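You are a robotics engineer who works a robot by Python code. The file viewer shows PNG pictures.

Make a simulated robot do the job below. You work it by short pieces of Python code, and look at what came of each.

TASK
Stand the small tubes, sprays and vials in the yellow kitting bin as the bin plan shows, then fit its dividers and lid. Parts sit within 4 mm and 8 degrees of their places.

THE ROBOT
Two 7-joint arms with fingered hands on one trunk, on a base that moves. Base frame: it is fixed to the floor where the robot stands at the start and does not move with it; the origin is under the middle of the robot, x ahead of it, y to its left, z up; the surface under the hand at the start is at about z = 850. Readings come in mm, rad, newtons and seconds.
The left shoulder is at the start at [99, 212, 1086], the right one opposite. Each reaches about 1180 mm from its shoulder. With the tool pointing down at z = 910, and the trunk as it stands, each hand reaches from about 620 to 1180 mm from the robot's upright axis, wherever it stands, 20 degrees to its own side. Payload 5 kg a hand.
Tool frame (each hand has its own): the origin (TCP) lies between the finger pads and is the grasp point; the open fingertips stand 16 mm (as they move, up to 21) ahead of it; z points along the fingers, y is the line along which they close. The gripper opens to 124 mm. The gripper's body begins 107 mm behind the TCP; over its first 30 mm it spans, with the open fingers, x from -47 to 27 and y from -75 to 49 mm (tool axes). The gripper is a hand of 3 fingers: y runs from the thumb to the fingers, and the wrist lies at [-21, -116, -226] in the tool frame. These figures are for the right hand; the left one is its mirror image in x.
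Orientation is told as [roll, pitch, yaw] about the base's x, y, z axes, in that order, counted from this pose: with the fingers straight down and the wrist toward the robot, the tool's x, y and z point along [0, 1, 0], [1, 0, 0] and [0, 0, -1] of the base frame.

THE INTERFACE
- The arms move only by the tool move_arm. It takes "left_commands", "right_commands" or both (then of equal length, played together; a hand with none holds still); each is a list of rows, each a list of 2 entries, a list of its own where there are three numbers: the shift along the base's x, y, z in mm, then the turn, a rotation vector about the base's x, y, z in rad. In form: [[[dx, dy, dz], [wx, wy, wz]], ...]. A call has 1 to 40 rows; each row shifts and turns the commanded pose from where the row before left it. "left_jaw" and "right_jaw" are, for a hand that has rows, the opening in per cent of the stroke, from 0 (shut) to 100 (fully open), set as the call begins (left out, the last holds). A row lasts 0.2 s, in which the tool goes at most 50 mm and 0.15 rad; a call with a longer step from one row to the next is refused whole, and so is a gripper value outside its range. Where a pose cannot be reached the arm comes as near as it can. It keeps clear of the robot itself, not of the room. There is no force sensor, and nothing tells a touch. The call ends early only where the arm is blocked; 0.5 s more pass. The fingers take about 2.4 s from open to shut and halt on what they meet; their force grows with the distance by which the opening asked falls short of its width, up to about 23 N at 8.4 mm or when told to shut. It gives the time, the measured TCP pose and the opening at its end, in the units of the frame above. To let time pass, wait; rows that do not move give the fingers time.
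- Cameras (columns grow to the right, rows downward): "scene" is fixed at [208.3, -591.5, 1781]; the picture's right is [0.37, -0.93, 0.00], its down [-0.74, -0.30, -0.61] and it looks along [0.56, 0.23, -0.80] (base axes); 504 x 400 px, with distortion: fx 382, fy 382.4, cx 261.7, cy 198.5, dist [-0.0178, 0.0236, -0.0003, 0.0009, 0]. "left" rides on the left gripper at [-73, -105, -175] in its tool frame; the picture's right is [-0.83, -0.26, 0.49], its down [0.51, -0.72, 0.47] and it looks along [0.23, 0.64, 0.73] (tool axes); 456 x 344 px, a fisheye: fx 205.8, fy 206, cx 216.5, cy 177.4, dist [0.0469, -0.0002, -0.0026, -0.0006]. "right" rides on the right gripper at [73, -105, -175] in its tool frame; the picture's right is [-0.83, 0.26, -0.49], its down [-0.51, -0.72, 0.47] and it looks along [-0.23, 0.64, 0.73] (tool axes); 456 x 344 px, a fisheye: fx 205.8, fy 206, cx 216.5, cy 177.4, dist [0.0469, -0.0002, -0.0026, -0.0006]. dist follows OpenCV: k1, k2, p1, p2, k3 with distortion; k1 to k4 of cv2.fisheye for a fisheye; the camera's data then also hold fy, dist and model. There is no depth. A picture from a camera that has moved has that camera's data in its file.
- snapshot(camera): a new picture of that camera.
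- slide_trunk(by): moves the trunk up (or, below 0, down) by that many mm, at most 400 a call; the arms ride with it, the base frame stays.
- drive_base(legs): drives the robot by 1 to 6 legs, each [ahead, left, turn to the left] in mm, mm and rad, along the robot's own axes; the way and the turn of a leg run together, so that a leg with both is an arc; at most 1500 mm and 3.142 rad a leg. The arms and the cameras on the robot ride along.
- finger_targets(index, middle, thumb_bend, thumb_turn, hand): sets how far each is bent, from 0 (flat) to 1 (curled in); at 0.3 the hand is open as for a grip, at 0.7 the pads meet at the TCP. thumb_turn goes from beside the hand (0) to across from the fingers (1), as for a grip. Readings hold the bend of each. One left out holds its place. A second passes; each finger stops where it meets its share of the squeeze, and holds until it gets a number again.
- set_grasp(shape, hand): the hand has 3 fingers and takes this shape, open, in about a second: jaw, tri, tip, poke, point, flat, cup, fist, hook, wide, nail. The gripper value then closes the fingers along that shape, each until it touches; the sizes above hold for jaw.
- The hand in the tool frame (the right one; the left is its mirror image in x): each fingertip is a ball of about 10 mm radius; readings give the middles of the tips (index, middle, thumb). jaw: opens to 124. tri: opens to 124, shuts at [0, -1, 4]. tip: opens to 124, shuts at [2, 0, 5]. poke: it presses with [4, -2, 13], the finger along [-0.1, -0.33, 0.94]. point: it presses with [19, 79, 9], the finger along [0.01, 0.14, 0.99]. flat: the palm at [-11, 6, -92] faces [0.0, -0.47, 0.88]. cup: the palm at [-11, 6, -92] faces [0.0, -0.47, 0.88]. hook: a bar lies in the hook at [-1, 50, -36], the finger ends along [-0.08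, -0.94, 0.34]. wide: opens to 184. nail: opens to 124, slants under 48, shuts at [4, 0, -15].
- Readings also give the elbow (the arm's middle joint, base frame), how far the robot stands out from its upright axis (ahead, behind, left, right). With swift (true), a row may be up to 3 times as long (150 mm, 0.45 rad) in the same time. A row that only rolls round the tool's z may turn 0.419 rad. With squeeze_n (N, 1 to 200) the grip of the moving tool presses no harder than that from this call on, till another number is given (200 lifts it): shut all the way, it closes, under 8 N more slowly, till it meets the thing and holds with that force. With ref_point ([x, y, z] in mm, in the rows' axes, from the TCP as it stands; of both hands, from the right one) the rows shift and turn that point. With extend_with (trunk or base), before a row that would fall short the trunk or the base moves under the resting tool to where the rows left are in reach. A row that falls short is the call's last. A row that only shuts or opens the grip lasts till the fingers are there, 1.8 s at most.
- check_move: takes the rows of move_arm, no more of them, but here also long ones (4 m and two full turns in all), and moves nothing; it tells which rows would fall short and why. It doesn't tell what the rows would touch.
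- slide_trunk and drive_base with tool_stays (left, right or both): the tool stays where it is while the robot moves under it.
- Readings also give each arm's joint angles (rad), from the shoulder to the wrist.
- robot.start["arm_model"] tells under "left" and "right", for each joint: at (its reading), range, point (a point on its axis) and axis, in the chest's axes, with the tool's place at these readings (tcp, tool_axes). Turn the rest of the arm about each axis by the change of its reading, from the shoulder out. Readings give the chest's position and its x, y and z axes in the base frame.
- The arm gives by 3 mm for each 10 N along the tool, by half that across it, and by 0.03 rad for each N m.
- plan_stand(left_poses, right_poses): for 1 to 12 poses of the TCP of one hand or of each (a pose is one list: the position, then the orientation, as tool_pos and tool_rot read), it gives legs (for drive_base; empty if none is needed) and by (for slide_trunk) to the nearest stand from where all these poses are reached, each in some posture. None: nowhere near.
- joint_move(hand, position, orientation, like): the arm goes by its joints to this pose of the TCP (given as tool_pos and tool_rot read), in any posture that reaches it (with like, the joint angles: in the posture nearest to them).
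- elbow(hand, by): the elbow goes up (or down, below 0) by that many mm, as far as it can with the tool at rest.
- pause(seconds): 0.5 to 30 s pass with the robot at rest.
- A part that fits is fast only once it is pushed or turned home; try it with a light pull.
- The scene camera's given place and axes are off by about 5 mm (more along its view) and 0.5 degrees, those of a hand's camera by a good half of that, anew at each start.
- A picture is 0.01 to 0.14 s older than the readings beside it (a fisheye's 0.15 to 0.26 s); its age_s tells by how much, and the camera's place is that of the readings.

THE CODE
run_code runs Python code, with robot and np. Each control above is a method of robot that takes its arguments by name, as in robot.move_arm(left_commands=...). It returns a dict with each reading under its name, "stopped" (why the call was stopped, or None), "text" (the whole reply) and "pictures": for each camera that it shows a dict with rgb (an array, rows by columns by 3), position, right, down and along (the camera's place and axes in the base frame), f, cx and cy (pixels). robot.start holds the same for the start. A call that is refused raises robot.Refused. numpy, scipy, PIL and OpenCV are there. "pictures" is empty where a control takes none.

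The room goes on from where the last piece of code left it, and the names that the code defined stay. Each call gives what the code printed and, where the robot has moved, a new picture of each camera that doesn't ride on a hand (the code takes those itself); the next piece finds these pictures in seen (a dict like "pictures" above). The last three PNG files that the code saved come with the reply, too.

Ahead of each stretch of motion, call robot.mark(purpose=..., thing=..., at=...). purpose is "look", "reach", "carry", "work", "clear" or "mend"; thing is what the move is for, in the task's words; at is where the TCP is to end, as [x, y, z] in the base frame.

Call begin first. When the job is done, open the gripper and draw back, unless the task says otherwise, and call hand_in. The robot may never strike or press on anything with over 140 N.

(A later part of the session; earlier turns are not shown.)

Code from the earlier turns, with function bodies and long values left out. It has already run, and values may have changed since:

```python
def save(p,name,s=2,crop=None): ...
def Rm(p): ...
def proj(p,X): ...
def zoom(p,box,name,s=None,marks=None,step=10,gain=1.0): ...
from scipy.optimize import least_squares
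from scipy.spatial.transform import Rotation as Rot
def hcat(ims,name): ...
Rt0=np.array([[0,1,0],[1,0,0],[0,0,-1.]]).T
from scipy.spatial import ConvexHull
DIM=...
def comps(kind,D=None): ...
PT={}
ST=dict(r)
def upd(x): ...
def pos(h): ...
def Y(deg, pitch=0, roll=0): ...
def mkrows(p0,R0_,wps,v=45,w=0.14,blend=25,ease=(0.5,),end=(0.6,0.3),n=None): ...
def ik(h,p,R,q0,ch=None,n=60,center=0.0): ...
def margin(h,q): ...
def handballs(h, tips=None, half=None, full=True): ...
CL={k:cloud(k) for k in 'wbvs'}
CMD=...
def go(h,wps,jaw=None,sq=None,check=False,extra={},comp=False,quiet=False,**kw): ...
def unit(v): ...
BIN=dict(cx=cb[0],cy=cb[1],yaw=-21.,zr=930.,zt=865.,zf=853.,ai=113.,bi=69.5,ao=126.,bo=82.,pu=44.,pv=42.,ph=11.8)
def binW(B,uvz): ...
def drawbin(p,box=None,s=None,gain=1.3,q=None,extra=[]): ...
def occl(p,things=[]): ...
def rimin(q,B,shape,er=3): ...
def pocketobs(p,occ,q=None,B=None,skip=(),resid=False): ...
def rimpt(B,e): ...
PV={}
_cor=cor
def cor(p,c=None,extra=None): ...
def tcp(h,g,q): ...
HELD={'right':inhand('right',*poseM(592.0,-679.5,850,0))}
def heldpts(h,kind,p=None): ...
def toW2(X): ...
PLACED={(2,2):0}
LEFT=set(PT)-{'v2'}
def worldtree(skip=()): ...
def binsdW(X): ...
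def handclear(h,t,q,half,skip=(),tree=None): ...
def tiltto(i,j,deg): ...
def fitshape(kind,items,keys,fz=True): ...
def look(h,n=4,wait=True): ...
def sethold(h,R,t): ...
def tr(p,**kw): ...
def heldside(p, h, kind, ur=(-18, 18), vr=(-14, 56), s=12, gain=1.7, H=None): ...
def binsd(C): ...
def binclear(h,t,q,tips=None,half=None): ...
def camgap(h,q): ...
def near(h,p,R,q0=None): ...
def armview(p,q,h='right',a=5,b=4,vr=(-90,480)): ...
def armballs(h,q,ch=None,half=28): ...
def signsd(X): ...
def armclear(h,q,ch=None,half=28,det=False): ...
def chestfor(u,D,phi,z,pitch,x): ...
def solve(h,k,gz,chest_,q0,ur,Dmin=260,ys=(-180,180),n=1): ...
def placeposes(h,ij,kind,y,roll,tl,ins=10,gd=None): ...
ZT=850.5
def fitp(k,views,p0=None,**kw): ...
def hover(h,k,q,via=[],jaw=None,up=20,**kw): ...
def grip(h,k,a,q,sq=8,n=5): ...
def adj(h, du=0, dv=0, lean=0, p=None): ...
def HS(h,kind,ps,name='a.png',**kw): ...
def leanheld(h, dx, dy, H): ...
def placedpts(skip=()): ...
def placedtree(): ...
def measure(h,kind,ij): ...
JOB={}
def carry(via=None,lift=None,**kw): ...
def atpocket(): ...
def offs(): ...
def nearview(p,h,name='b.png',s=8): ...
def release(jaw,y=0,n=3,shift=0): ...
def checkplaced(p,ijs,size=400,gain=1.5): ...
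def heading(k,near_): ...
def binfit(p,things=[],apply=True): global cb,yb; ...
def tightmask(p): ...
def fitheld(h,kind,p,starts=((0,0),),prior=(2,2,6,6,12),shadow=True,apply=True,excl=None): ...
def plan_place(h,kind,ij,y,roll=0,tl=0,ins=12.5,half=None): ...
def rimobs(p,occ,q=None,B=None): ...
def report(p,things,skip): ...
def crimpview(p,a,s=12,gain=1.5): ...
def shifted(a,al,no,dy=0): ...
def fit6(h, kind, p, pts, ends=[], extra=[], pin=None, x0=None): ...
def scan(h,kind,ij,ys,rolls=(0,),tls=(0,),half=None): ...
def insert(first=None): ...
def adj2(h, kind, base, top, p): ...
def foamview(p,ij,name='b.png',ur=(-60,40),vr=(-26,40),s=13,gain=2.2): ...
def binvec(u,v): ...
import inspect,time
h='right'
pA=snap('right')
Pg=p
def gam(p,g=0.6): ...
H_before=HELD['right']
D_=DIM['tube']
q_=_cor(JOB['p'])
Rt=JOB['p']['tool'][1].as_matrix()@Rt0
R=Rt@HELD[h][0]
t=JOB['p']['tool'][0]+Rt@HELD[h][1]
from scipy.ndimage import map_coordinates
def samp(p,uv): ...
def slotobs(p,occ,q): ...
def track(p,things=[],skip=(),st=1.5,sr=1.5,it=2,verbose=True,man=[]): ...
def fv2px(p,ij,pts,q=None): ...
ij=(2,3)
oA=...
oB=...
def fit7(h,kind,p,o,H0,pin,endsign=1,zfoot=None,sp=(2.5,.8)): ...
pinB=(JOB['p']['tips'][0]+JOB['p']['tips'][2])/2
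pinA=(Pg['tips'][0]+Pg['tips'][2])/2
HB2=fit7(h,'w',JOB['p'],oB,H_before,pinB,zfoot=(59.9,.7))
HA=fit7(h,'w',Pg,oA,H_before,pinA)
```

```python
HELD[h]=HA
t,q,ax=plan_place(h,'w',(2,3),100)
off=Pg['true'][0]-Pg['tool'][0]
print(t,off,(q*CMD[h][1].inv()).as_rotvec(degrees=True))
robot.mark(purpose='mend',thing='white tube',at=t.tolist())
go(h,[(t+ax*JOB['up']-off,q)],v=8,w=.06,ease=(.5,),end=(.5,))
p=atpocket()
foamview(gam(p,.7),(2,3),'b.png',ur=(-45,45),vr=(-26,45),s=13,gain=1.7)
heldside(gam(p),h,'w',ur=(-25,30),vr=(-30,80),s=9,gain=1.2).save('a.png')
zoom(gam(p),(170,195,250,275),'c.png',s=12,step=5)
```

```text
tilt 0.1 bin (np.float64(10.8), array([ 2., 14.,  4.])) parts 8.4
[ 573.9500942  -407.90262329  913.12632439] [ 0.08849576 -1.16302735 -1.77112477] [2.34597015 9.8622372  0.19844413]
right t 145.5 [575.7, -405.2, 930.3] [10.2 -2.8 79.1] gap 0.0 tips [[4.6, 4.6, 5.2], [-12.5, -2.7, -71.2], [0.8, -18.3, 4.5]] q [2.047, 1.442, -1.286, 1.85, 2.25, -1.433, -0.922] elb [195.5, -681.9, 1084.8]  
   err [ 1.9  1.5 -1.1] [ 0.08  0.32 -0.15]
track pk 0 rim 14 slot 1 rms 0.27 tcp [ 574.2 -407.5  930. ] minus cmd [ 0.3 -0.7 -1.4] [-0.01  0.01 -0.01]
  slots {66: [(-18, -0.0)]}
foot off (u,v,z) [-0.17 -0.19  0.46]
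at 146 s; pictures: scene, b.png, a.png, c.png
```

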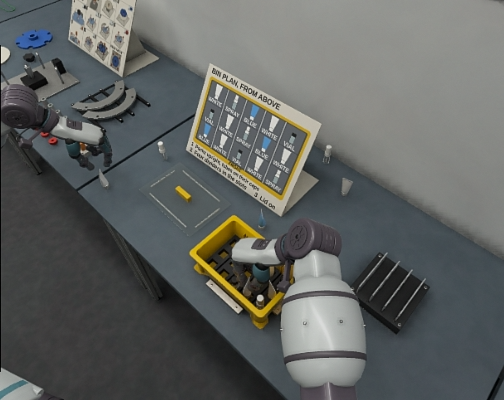

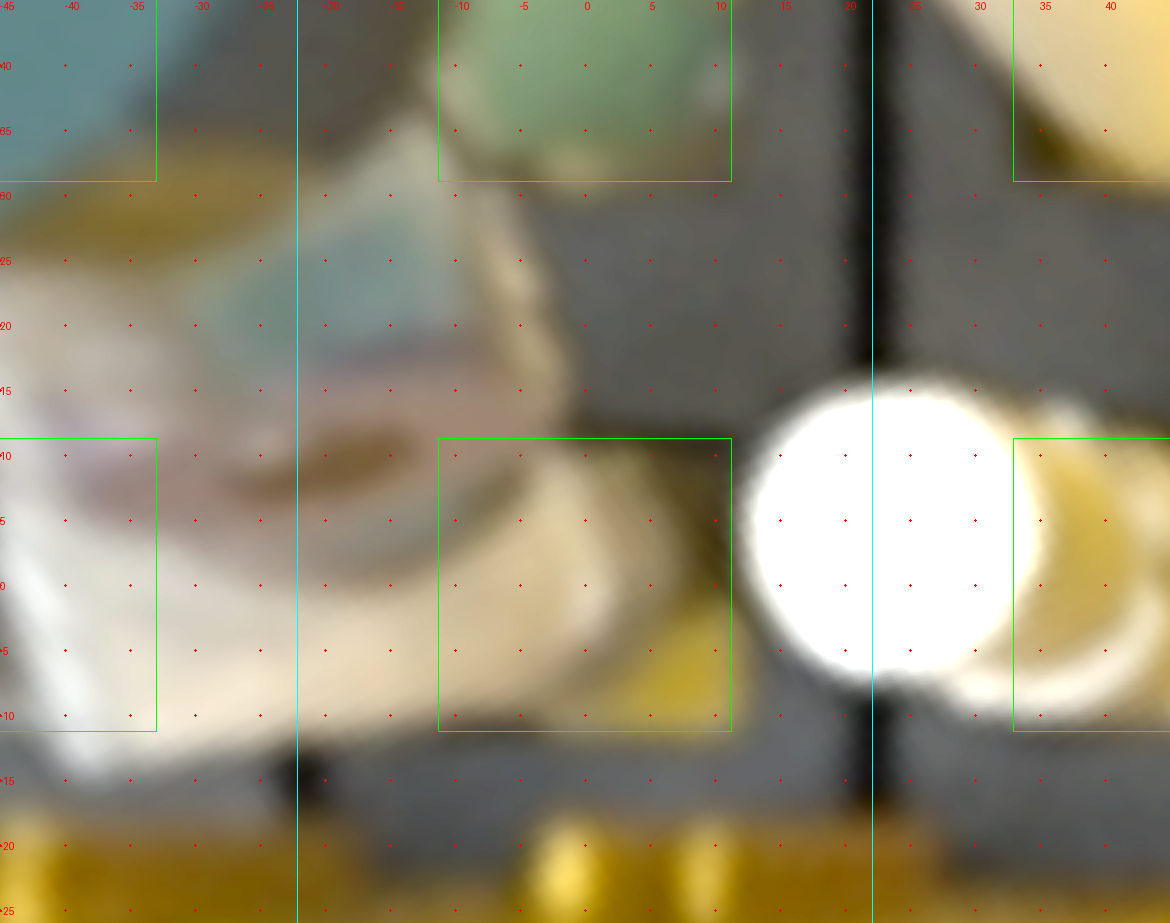

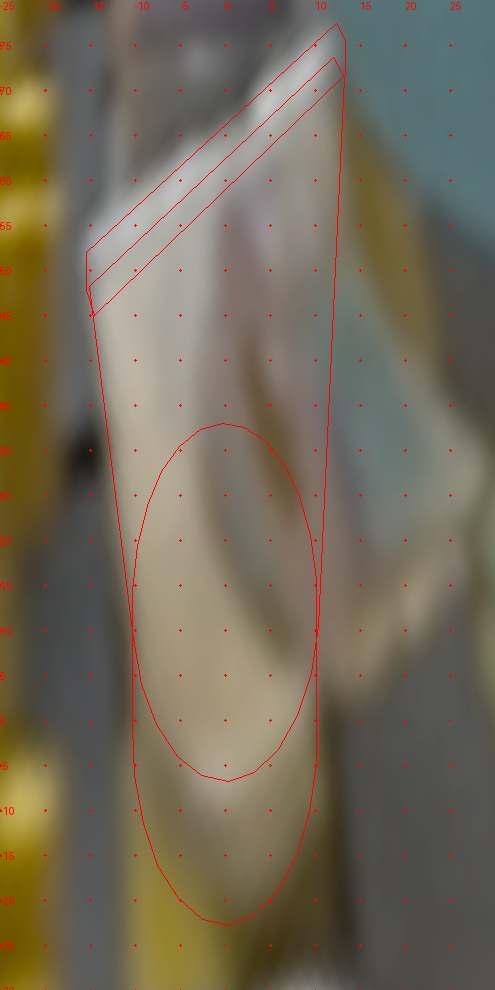

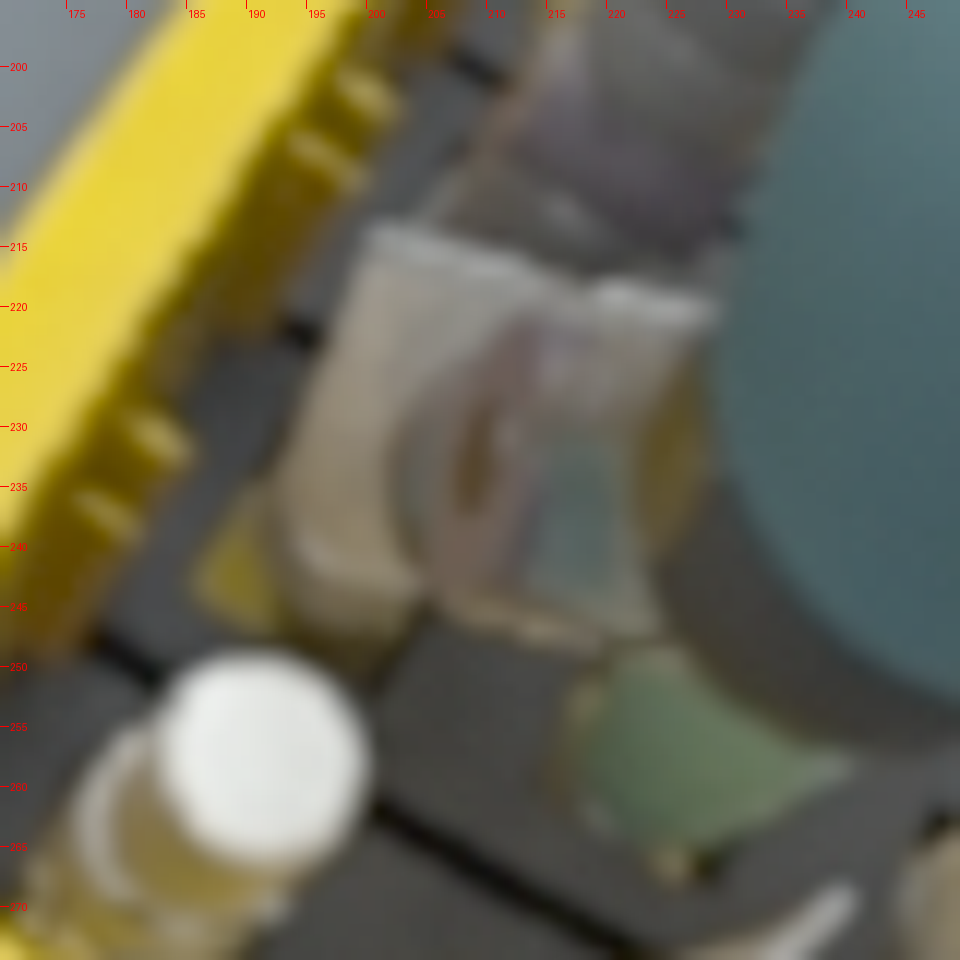

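```python
p=insert(first=7.5)
print(pos(h)-CMD[h][0])
foamview(gam(p,.7),(2,3),'b.png',ur=(-45,45),vr=(-26,45),s=13,gain=1.7)
hcat([heldside(gam(x_),h,'w',ur=(-25,30),vr=(-30,80),s=9,gain=1.2) for x_ in (JOB['p'],p)],'a.png')
```

```text
foot off (u,v,z) [-0.17 -0.19  0.46]
track pk 0 rim 12 slot 1 rms 0.3 tcp [ 574.1 -407.6  925. ] minus cmd [ 0.2 -0.6  1.6] [-0.   -0.01 -0.  ]
  slots {66: [(-18, -0.0)]}
foot off (u,v,z) [-0.24 -0.11 11.91] 2.8 [[3.4, 8.7, 4.6], [-12.5, -2.7, -71.2], [1.9, -15.0, 4.6]]
[0.1239306  0.95986428 3.96539286]
at 147 s; pictures: scene, b.png, a.png
```

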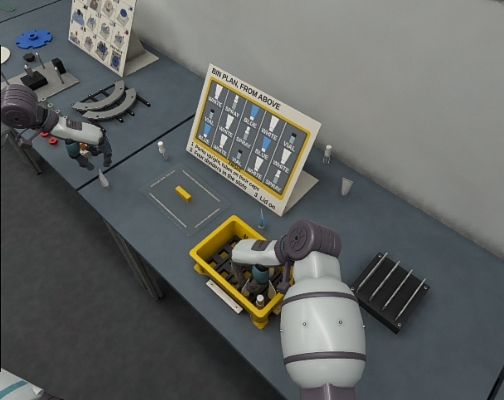

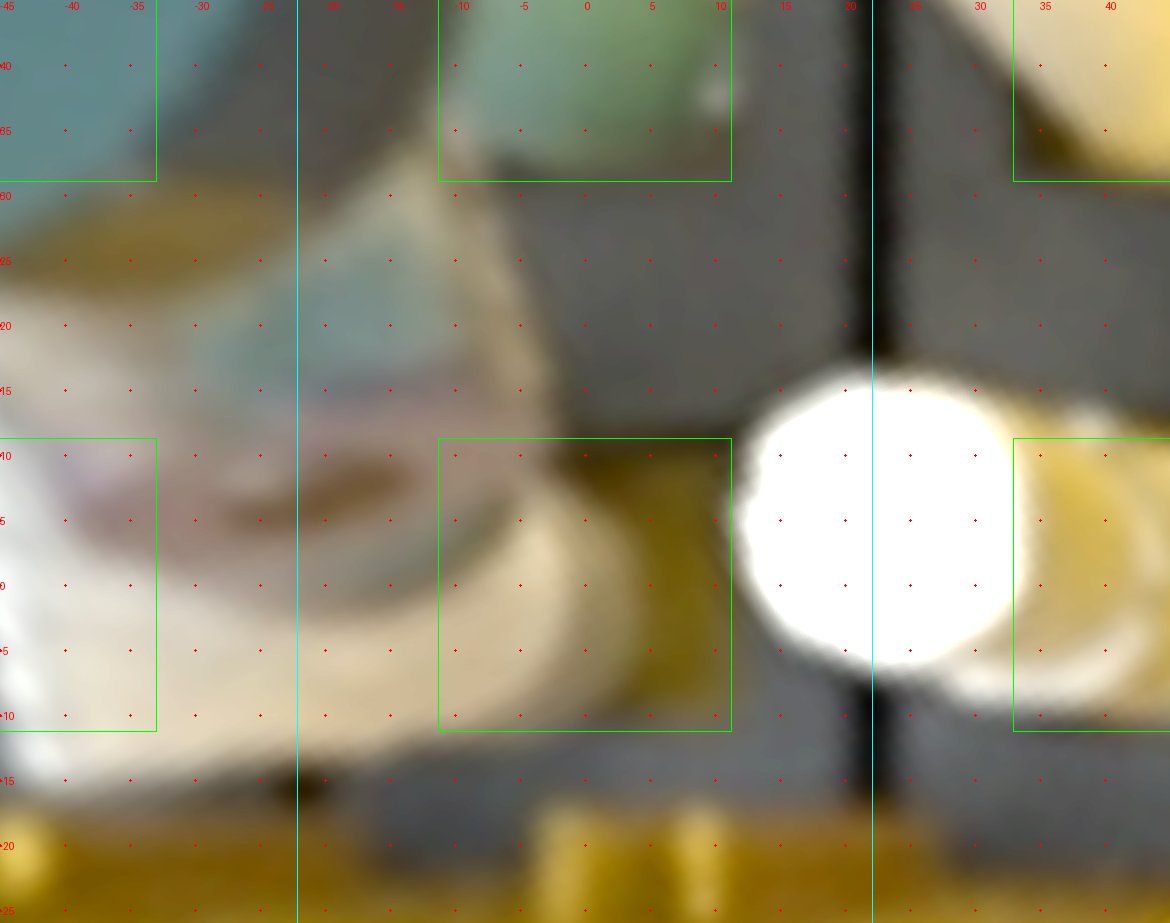

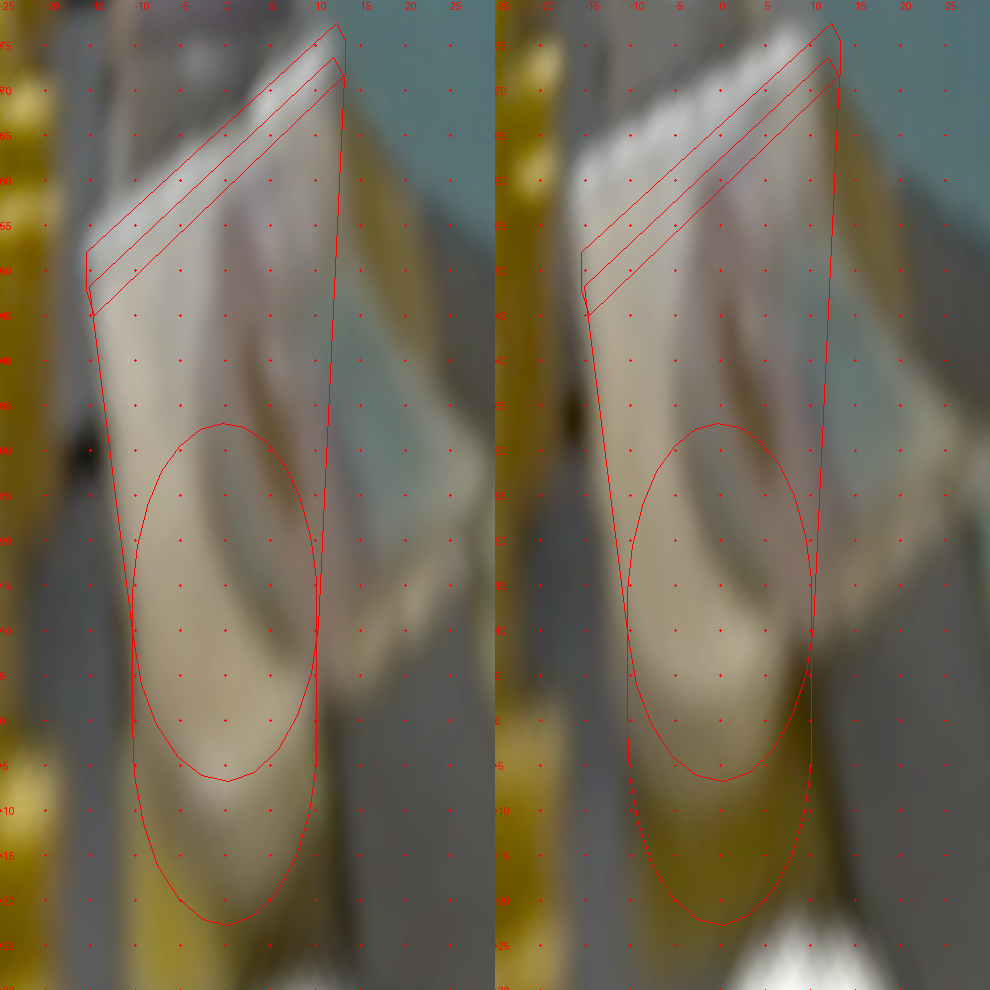

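```python
pC=p
p0=CMD[h][0]; d=binvec(5.6,1.2)
rows=[[0,0,4.5],[d[0],d[1],0]]
x=upd(robot.move_arm(right_commands=[[list(map(float,r_)),[0,0,0]] for r_ in rows])); CMD[h]=(p0+np.sum(rows,0),CMD[h][1])
p=measure(h,'w',(2,3)); print(pos(h)-CMD[h][0],ST[h+'_fingertips'],ST[h+'_finger_gap'])
foamview(gam(p,.6),(2,3),'b.png',ur=(-30,30),vr=(-22,22),s=20,gain=1.6)
foamview(gam(pC,.6),(2,3),'c.png',ur=(-30,30),vr=(-22,22),s=20,gain=1.6)
hcat([heldside(gam(x_),h,'w',ur=(-25,30),vr=(-30,80),s=9,gain=1.2) for x_ in (pC,p)],'a.png')
```

```text
track pk 0 rim 13 slot 1 rms 0.42 tcp [ 573.8 -412.7  926.9] minus cmd [ 0.7 -0.1 -1. ] [ 0.   -0.   -0.01]
  slots {66: [(-18, -0.0)]}
[ 1.75886601  1.12580488 -0.13460714] [[3.4, 8.7, 4.6], [-12.5, -2.7, -71.2], [1.9, -15.0, 4.6]] 2.4
at 149 s; pictures: scene, b.png, c.png, a.png
```

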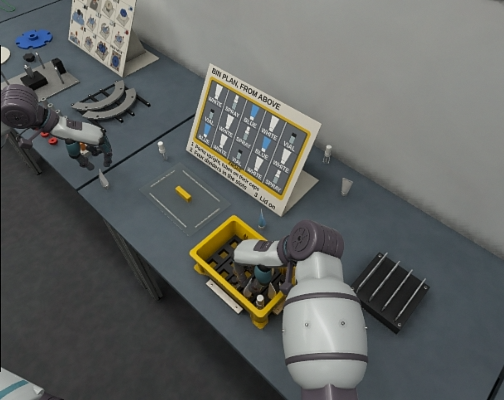

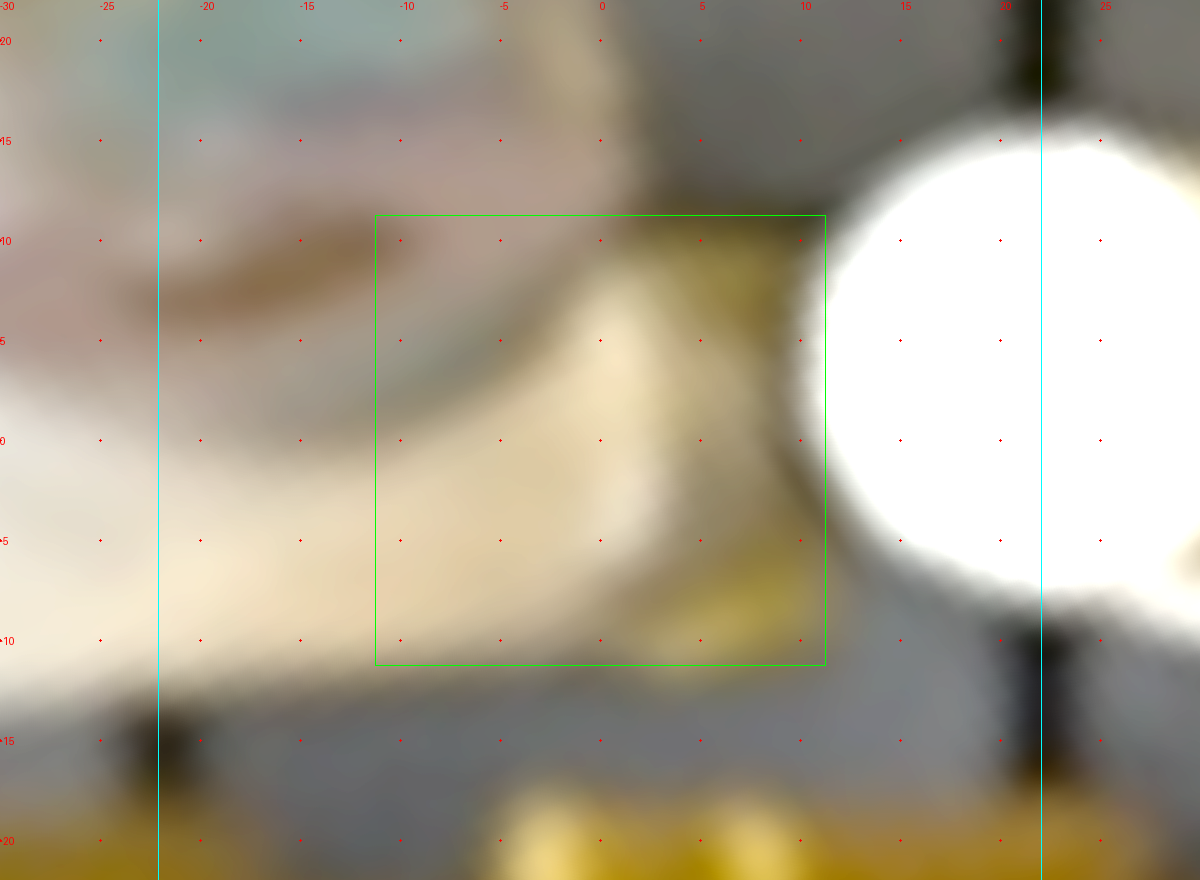

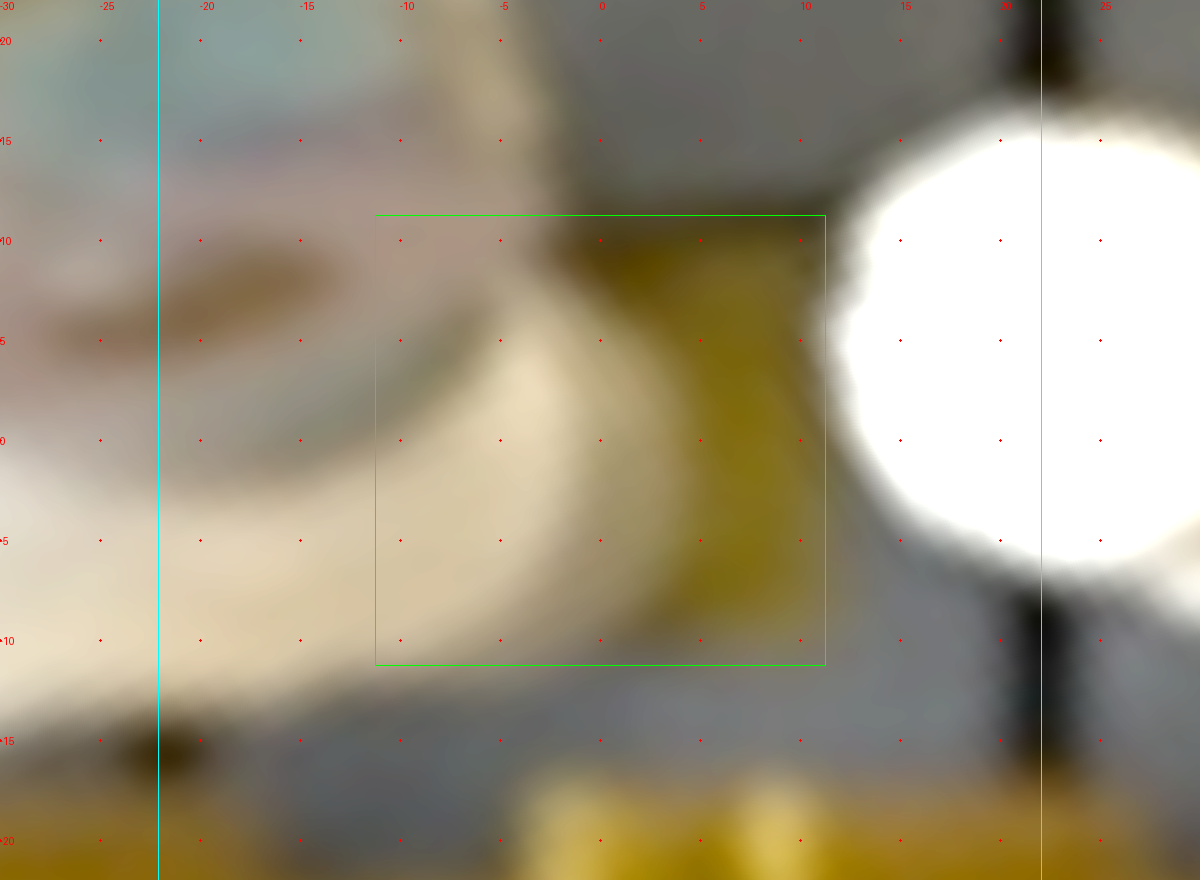

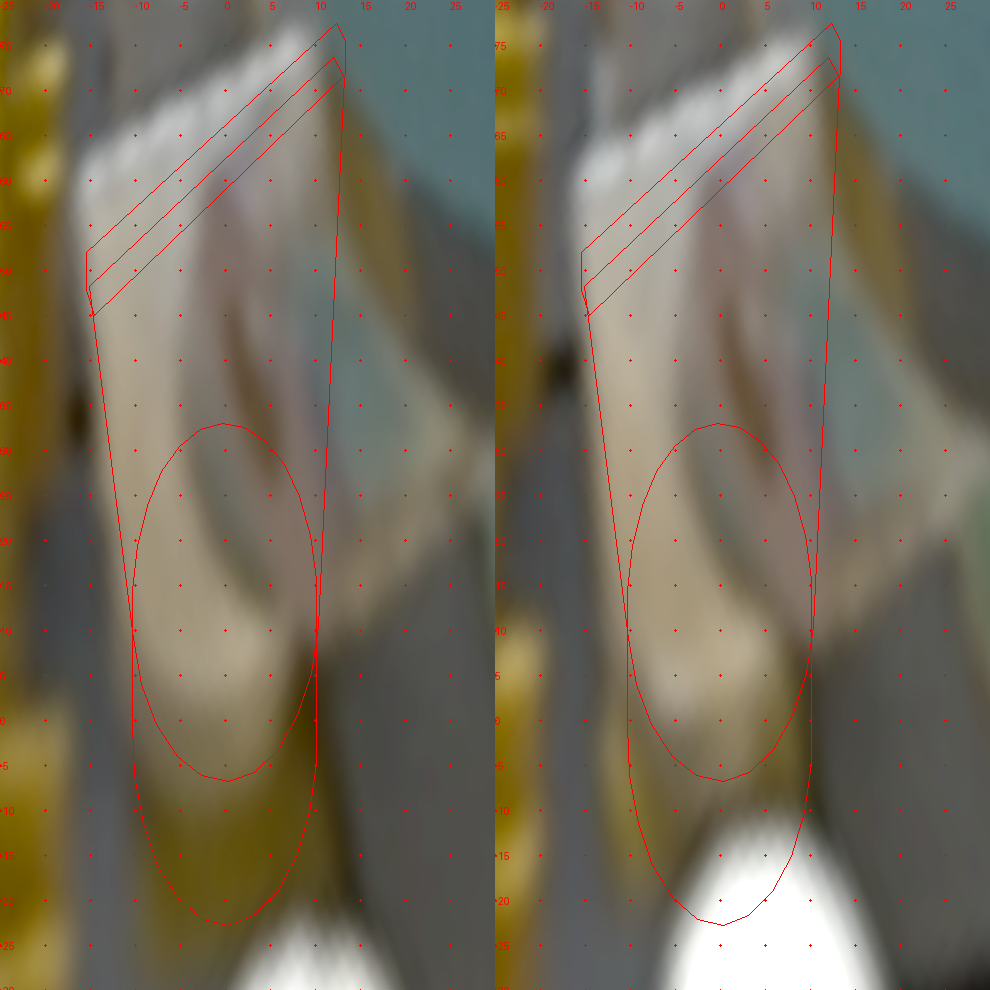

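```python
pD=p
def rowsmove(h,rows,jaw=None):
    p0=CMD[h][0]; a={h+'_commands':[[list(map(float,r_)),[0,0,0]] for r_ in rows]}
    if jaw is not None: a[h+'_jaw']=jaw
    x=upd(robot.move_arm(**a)); CMD[h]=(p0+np.sum(rows,0),CMD[h][1])
    if x['stopped']: print('STOP',x['stopped'])
d=binvec(.5,.3)
rowsmove(h,[[d[0],d[1],-.5],[0,0,-2.5],[0,0,-3]])
p=measure(h,'w',(2,3)); print(pos(h)-CMD[h][0],ST[h+'_fingertips'],ST[h+'_finger_gap'])
foamview(gam(p,.6),(2,3),'b.png',ur=(-30,30),vr=(-22,22),s=20,gain=1.6)
hcat([heldside(gam(x_),h,'w',ur=(-25,30),vr=(-30,80),s=9,gain=1.2) for x_ in (pD,p)],'a.png')
```

```text
track pk 0 rim 13 slot 1 rms 0.31 tcp [ 573.5 -414.   920.7] minus cmd [ 0.2 -0.8 -1.2] [-0.01  0.01 -0.01]
  slots {66: [(-18, -0.1)]}
[ 1.25274345  0.59916166 -0.63460714] [[3.4, 8.7, 4.6], [-12.5, -2.7, -71.2], [0.5, -16.3, 4.4]] 2.6
at 150 s; pictures: scene, b.png, a.png
```

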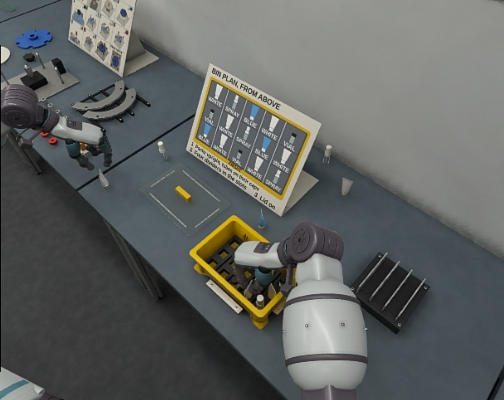

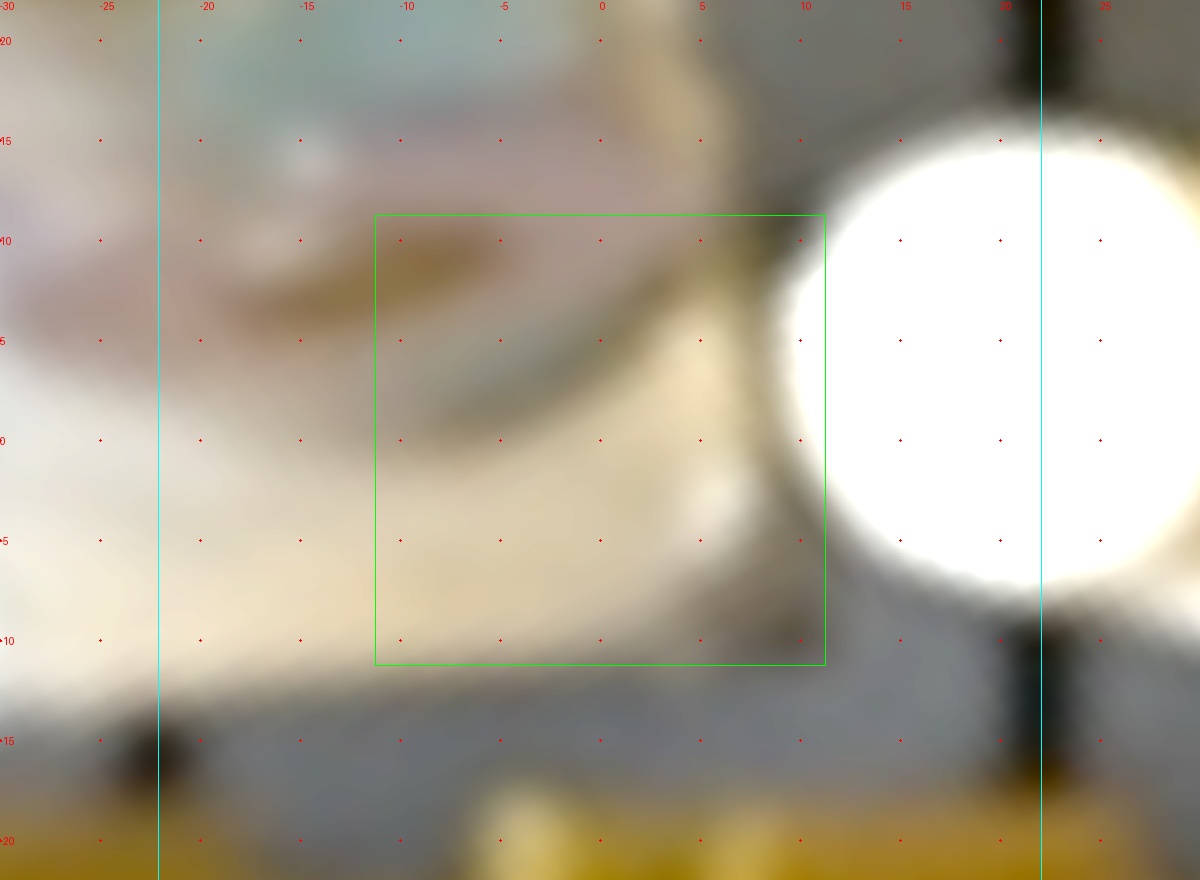

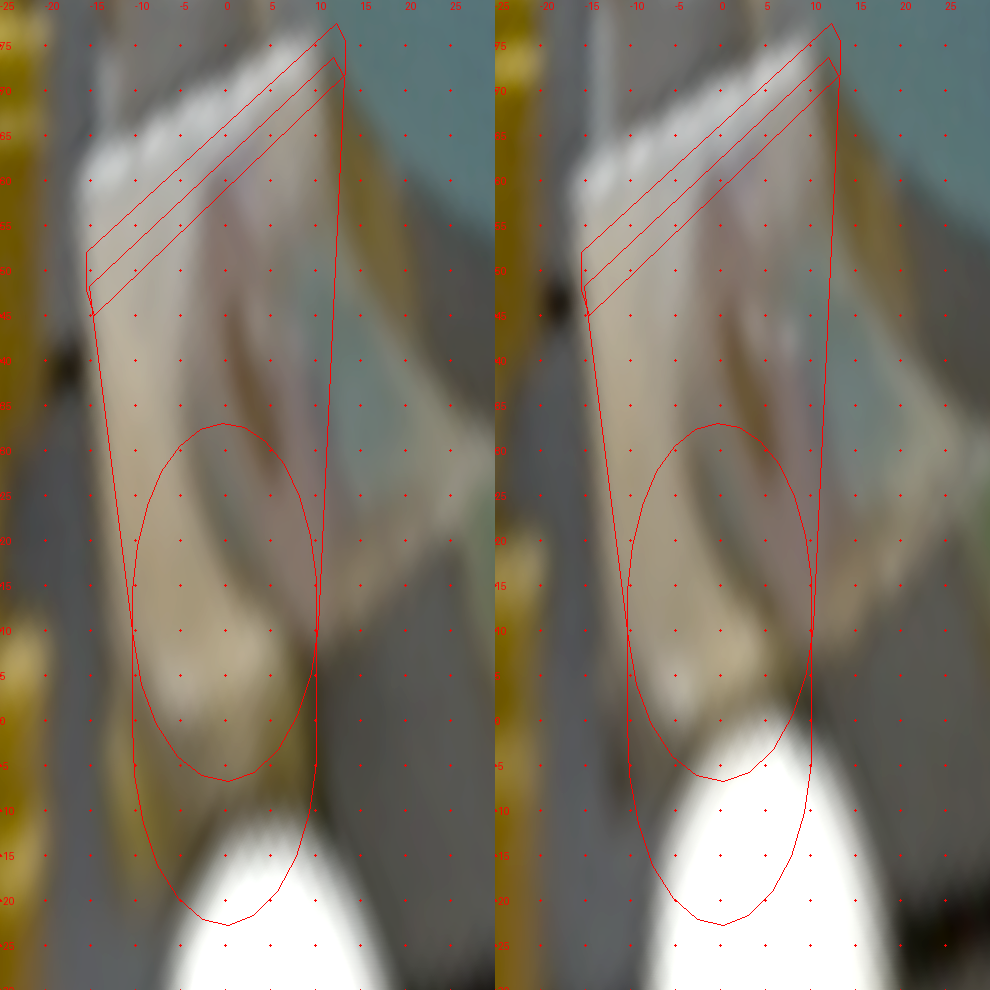

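```python
d=binvec(-1,0)
rowsmove(h,[[d[0],d[1],-4],[d[0],d[1],-4]])
print(pos(h)-CMD[h][0],ST[h+'_fingertips'],ST[h+'_finger_gap'])
assert abs((pos(h)-CMD[h][0])[2])<2.5
release(8,y=0,n=3,shift=0)
p=look(h); tr(p,things=placedpts(),skip=list(PLACED))
checkplaced(p,[(2,3),(2,4),(1,3)],size=420).save('a.png'); drawbin(p).save('b.png'); pR=p
```

```text
[-0.34693746 -0.37445693 -0.03460714] [[3.4, 8.7, 4.6], [-12.5, -2.7, -71.2], [0.5, -16.3, 4.4]] 2.6
right t 152.6 [573.5, -411.8, 914.0] [10.1 -2.6 79.2] gap 10.4 tips [[2.8, 14.6, 4.9], [-12.5, -3.5, -59.1], [0.2, -15.2, 4.0]] q [2.016, 1.449, -1.288, 1.848, 2.241, -1.414, -0.949] elb [192.1, -679.7, 1080.5]  
   err [-0.4 -0.5  0.1] None
track pk 0 rim 13 slot 1 rms 0.24 tcp [ 574.8 -413.3  966.3] minus cmd [ 0.8 -2.  -1.7] [-0.01  0.   -0.01]
  slots {66: [(-18, -0.1)]}
at 154 s; pictures: scene, a.png, b.png
```

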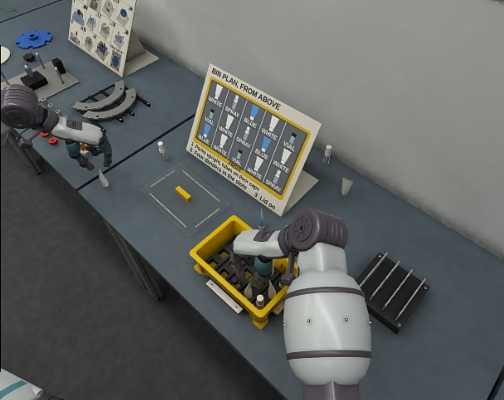

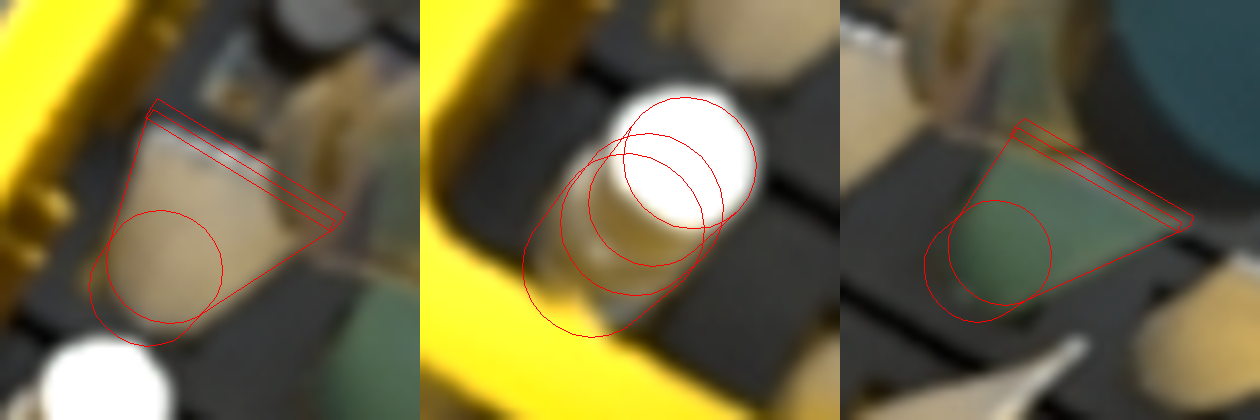

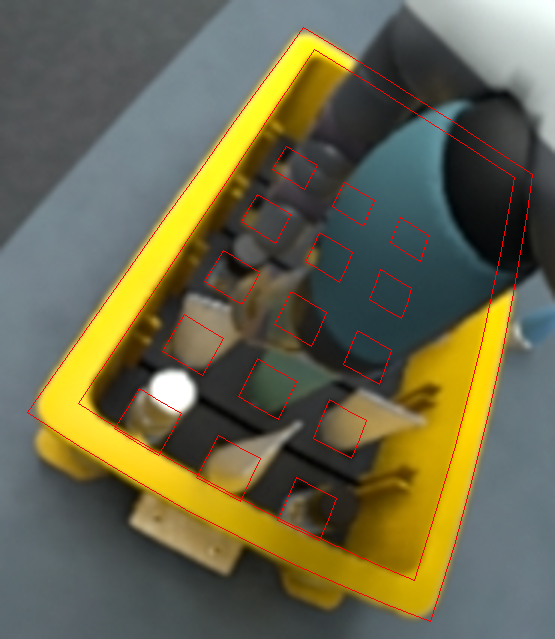

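```python
PLACED[(2,3)]=10
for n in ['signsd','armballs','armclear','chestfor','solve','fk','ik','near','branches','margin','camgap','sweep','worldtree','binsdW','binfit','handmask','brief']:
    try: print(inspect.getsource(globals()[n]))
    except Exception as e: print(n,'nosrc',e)
print(LEFT); print({k:v for k,v in ST.items() if k!='text'})
```

```text
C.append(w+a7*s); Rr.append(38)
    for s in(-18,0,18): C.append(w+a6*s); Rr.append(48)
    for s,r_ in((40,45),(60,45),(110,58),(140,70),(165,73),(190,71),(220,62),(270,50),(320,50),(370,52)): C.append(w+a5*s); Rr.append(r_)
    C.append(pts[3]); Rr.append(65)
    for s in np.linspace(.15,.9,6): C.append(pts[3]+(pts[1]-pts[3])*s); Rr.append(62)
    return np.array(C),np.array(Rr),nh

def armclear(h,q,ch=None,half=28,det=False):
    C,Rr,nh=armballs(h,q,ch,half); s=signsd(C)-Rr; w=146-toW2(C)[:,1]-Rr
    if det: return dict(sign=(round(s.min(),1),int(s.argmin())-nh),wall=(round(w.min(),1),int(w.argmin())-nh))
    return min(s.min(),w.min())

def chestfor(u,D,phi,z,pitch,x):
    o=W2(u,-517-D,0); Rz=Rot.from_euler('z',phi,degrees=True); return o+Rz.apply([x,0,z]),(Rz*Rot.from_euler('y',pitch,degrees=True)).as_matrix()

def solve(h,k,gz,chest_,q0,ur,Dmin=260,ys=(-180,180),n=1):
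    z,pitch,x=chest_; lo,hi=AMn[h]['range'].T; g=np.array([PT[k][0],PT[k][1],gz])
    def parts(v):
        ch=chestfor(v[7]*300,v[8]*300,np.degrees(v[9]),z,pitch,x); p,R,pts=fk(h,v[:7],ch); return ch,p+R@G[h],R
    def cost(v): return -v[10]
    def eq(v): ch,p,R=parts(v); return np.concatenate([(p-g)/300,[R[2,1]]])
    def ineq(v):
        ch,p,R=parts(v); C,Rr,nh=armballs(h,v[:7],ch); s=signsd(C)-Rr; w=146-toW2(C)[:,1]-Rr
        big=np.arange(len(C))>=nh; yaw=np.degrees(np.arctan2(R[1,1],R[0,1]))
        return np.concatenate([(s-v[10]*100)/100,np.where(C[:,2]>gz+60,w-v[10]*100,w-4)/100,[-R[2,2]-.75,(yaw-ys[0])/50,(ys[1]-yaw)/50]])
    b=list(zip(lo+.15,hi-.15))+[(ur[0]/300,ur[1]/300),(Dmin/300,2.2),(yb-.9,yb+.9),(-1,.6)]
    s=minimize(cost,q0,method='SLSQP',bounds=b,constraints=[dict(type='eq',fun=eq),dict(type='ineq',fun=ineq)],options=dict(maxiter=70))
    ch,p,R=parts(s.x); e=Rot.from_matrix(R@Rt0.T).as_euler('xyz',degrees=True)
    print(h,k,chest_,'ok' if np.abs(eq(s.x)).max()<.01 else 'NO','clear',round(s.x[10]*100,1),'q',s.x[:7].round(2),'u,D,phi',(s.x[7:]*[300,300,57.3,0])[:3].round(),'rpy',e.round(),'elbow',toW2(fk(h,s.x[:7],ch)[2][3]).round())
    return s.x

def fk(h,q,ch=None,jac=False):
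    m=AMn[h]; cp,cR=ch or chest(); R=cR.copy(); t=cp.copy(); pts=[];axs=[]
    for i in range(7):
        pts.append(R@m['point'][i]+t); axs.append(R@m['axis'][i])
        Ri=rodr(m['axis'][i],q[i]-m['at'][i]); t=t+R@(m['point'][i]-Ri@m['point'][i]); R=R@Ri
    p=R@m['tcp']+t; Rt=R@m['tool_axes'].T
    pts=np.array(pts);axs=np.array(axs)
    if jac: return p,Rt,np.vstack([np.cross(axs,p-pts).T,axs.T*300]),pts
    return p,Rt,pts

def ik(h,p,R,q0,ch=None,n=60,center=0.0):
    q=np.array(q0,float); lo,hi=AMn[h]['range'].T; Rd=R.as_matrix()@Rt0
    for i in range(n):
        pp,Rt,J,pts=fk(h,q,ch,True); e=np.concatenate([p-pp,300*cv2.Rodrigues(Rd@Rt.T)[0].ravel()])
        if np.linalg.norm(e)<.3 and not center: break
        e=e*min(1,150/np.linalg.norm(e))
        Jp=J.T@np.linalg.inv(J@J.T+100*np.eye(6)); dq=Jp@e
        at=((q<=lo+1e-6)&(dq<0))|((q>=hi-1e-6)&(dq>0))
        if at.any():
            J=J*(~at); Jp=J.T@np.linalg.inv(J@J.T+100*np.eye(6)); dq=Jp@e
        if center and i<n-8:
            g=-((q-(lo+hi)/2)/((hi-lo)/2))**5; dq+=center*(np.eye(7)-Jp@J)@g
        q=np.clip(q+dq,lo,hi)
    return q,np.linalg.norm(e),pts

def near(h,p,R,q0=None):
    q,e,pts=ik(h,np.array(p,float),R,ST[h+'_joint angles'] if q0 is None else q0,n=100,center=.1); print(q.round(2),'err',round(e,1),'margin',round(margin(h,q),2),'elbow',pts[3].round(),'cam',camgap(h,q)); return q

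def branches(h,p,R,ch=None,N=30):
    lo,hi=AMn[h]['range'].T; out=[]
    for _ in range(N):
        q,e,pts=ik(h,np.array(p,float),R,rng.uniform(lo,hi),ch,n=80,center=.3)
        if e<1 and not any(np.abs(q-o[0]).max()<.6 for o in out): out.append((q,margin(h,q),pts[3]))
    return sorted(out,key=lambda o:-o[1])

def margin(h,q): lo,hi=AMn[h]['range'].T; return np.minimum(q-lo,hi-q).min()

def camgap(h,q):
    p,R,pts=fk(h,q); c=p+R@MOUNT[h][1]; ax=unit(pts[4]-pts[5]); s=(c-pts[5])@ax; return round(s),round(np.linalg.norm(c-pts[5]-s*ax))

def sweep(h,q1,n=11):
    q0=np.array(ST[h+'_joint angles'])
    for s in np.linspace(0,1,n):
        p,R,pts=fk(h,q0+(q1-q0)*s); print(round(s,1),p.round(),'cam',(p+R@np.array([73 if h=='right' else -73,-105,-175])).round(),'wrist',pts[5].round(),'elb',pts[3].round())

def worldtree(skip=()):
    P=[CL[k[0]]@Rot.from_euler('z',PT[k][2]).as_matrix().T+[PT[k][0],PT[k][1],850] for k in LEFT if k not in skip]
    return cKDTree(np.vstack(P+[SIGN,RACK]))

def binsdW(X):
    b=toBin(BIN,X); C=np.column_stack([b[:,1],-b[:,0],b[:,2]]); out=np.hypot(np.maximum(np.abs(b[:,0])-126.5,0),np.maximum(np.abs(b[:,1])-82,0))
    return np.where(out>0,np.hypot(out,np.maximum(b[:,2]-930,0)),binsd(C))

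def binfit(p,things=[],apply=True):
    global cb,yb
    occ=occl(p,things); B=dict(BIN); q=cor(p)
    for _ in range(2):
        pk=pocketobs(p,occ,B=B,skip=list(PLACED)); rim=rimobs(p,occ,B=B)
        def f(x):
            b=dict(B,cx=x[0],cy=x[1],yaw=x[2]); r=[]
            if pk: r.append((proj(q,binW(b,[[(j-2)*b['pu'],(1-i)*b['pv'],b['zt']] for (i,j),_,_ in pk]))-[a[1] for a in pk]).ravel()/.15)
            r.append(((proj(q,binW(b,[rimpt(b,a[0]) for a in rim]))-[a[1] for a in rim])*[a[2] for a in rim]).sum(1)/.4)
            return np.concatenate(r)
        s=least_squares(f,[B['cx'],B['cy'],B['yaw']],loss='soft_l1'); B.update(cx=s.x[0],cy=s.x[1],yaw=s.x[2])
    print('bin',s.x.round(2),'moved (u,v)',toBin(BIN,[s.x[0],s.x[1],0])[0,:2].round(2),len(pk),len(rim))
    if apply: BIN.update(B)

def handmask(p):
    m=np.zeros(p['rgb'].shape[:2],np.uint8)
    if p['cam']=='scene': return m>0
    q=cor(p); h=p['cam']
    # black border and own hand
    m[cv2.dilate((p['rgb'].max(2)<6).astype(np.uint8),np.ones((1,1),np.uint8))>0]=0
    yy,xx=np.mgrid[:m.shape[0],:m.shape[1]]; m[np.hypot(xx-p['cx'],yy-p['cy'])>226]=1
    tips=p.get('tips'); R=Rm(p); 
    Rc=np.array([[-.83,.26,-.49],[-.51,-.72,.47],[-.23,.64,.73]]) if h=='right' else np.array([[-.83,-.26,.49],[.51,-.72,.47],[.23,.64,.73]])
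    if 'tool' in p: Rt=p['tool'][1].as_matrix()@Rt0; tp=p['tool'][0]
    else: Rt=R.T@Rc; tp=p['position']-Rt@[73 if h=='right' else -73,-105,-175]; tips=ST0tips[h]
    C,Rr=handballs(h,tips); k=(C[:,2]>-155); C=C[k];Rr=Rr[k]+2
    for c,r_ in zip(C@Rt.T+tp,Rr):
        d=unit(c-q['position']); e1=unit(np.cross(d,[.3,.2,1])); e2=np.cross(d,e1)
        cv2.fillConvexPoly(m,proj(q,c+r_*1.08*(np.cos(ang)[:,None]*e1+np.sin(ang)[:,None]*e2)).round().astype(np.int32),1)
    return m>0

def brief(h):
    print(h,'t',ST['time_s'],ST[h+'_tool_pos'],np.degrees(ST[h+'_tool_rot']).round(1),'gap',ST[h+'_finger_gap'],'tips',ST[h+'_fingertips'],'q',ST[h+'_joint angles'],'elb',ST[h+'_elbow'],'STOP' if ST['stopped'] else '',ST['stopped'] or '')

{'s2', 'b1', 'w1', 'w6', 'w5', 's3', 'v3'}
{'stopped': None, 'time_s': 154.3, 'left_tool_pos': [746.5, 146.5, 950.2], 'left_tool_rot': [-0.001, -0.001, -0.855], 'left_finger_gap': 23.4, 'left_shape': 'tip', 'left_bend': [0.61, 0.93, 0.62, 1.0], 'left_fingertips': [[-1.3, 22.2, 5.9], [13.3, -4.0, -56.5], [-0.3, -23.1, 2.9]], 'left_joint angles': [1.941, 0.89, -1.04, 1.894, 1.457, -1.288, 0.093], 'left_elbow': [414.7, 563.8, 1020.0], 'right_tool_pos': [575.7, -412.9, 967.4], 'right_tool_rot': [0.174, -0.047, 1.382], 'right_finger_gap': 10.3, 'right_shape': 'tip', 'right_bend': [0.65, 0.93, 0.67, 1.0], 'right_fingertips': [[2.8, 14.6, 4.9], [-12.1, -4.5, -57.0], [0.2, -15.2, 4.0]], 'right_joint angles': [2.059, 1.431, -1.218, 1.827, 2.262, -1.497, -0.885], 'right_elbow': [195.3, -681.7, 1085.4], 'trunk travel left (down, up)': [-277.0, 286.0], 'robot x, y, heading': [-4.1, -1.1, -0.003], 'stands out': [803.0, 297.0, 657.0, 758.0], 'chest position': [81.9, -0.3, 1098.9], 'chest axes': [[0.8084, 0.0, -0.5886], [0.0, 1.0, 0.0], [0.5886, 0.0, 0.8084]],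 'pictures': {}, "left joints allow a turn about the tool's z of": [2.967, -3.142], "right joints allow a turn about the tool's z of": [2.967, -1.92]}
at 154 s; pictures: none, as the robot has not moved
```

```python
def simpath(h,wps,p0=None,R0=None,q0=None,ch=None,half=24,skip=(),held=None,verbose=True,**kw):
    p0=CMD[h][0] if p0 is None else p0; R0=CMD[h][1] if R0 is None else R0; q=np.array(ST[h+'_joint angles'] if q0 is None else q0,float)
    rows=mkrows(p0,R0,wps,v=15,w=.06,**kw); p=np.array(p0,float); R=R0; tree=worldtree(skip); pt=placedtree(); out=[]
    for d,w in rows:
        p=p+d; R=Rot.from_rotvec(w)*R; q,e,pts=ik(h,p,R,q,ch,n=12,center=.03)
        C,Rr,nh=armballs(h,q,ch,half); Ch,Rh=handballs(h,half=half); Xh=Ch@(R.as_matrix()@Rt0).T+p; C=np.vstack([Xh,C[nh:]]); Rr=np.concatenate([Rh,Rr[nh:]])
        if held: X=CL[held]@(R.as_matrix()@Rt0@HELD[h][0]).T+p+R.as_matrix()@Rt0@HELD[h][1]; hc=min(signsd(X).min(),tree.query(X)[0].min())
        else: hc=99
        out.append([(signsd(C)-Rr).min(),(146-toW2(C)[:,1]-Rr).min(),(binsdW(C)-Rr).min(),(tree.query(C)[0]-Rr).min(),(pt.query(C)[0]-Rr).min(),hc,margin(h,q),-e])
    out=np.array(out)
    if verbose: print({n:(round(float(out[:,i].min()),2 if n=='margin' else 0),round(int(out[:,i].argmin())/len(out),2)) for i,n in enumerate(['sign','wall','bin','things','placed','held','margin','-err'])},'q',q.round(2),'cam',camgap(h,q),'elb',pts[3].round())
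    return q
a=PT['w1']; print(toW2([[a[0],a[1],850]]))
for hd,ro in ((-17,0),(-17,-10),(-17,10),(-5,0),(10,0),(10,10)):
    q=Y(hd,-4,ro); t=tcp('right',[a[0],a[1],ZT+56.5],q); print(hd,ro,end=' ')
    simpath('right',[(np.array([640,-450,1010.]),None),(np.array([880,-560,1000.]),q),(t+[0,0,55],q),(t,q)],skip=['w1'])
```

```text
[[256.3974916   42.45225665 850.        ]]
-17 0 {'sign': (24.0, 0.98), 'wall': (54.0, 0.91), 'bin': (38.0, 0.0), 'things': (26.0, 0.98), 'placed': (39.0, 0.0), 'held': (99.0, 0.0), 'margin': (0.36, 0.11), '-err': (-0.0, 0.89)} q [ 2.06  0.87 -1.2   1.02  1.05 -1.1   0.46] cam (-41, 99) elb [ 432. -555. 1055.]
-17 -10 {'sign': (12.0, 0.98), 'wall': (55.0, 0.92), 'bin': (38.0, 0.0), 'things': (14.0, 0.98), 'placed': (39.0, 0.0), 'held': (99.0, 0.0), 'margin': (0.36, 0.1), '-err': (-0.0, 0.1)} q [ 2.08  0.83 -1.23  1.04  0.89 -1.18  0.47] cam (-40, 100) elb [ 445. -542. 1058.]
-17 10 {'sign': (48.0, 0.98), 'wall': (54.0, 0.91), 'bin': (38.0, 0.0), 'things': (50.0, 0.98), 'placed': (39.0, 0.0), 'held': (99.0, 0.0), 'margin': (0.36, 0.11), '-err': (-0.0, 0.57)} q [ 2.04  0.9  -1.16  1.    1.22 -1.03  0.43] cam (-41, 99) elb [ 420. -565. 1050.]
-5 0 {'sign': (47.0, 0.98), 'wall': (52.0, 0.91), 'bin': (38.0, 0.0), 'things': (50.0, 0.98), 'placed': (39.0, 0.0), 'held': (99.0, 0.0), 'margin': (0.36, 0.11), '-err': (-0.0, 0.23)} q [ 2.06  0.87 -1.17  0.97  1.22 -1.05  0.16] cam (-18, 106) elb [ 431. -556. 1055.]
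10 0 {'sign': (78.0, 0.78), 'wall': (50.0, 0.9), 'bin': (38.0, 0.0), 'things': (80.0, 0.97), 'placed': (39.0, 0.0), 'held': (99.0, 0.0), 'margin': (0.36, 0.12), '-err': (-0.0, 0.07)} q [ 2.07  0.84 -1.14  0.84  1.44 -1.06 -0.25] cam (16, 106) elb [ 441. -546. 1057.]
10 10 {'sign': (95.0, 0.77), 'wall': (41.0, 0.9), 'bin': (38.0, 0.0), 'things': (97.0, 0.97), 'placed': (39.0, 0.0), 'held': (99.0, 0.0), 'margin': (0.36, 0.13), '-err': (-0.0, 0.97)} q [ 2.08  0.79 -1.1   0.66  1.62 -1.12 -0.36] cam (28, 104) elb [ 458. -528. 1061.]
at 154 s; pictures: none, as the robot has not moved
```

```python
qR=Y(heading('w1',-15)-6,-4,10)
p,a2,im=hover('right','w1',qR,via=[(np.array([620,-440,1005.]),None),(np.array([880,-560,1000.]),qR)],jaw=20,v=48)
pw1=p; aw1=a2
hcat([im,crimpview(p,a2)],'a.png'); save(p,'b.png',s=2.5)
```

```text
clear {'things': np.float64(49.9), 'bin': np.float64(223.7), 'table': np.float64(45.9), 'wall': np.float64(54.1)}
right t 158.6 [1001.9, -556.1, 930.7] [ 10.2  -4.  -17.2] gap 23.3 tips [[2.3, 22.0, 5.6], [-12.1, -4.5, -57.0], [-1.0, -23.4, 4.5]] q [2.161, 0.908, -1.374, 0.977, 1.339, -0.974, 0.445] elb [424.4, -568.0, 1090.8]  
   err [ 1.7  0.7 -0.1] [ 0.2  -0.01 -0.18]
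prior [1000. -555.] 78.9 now [ 995.8 -554.5] 58.4 rms 5.0
at 159 s; pictures: scene, a.png, b.png
```

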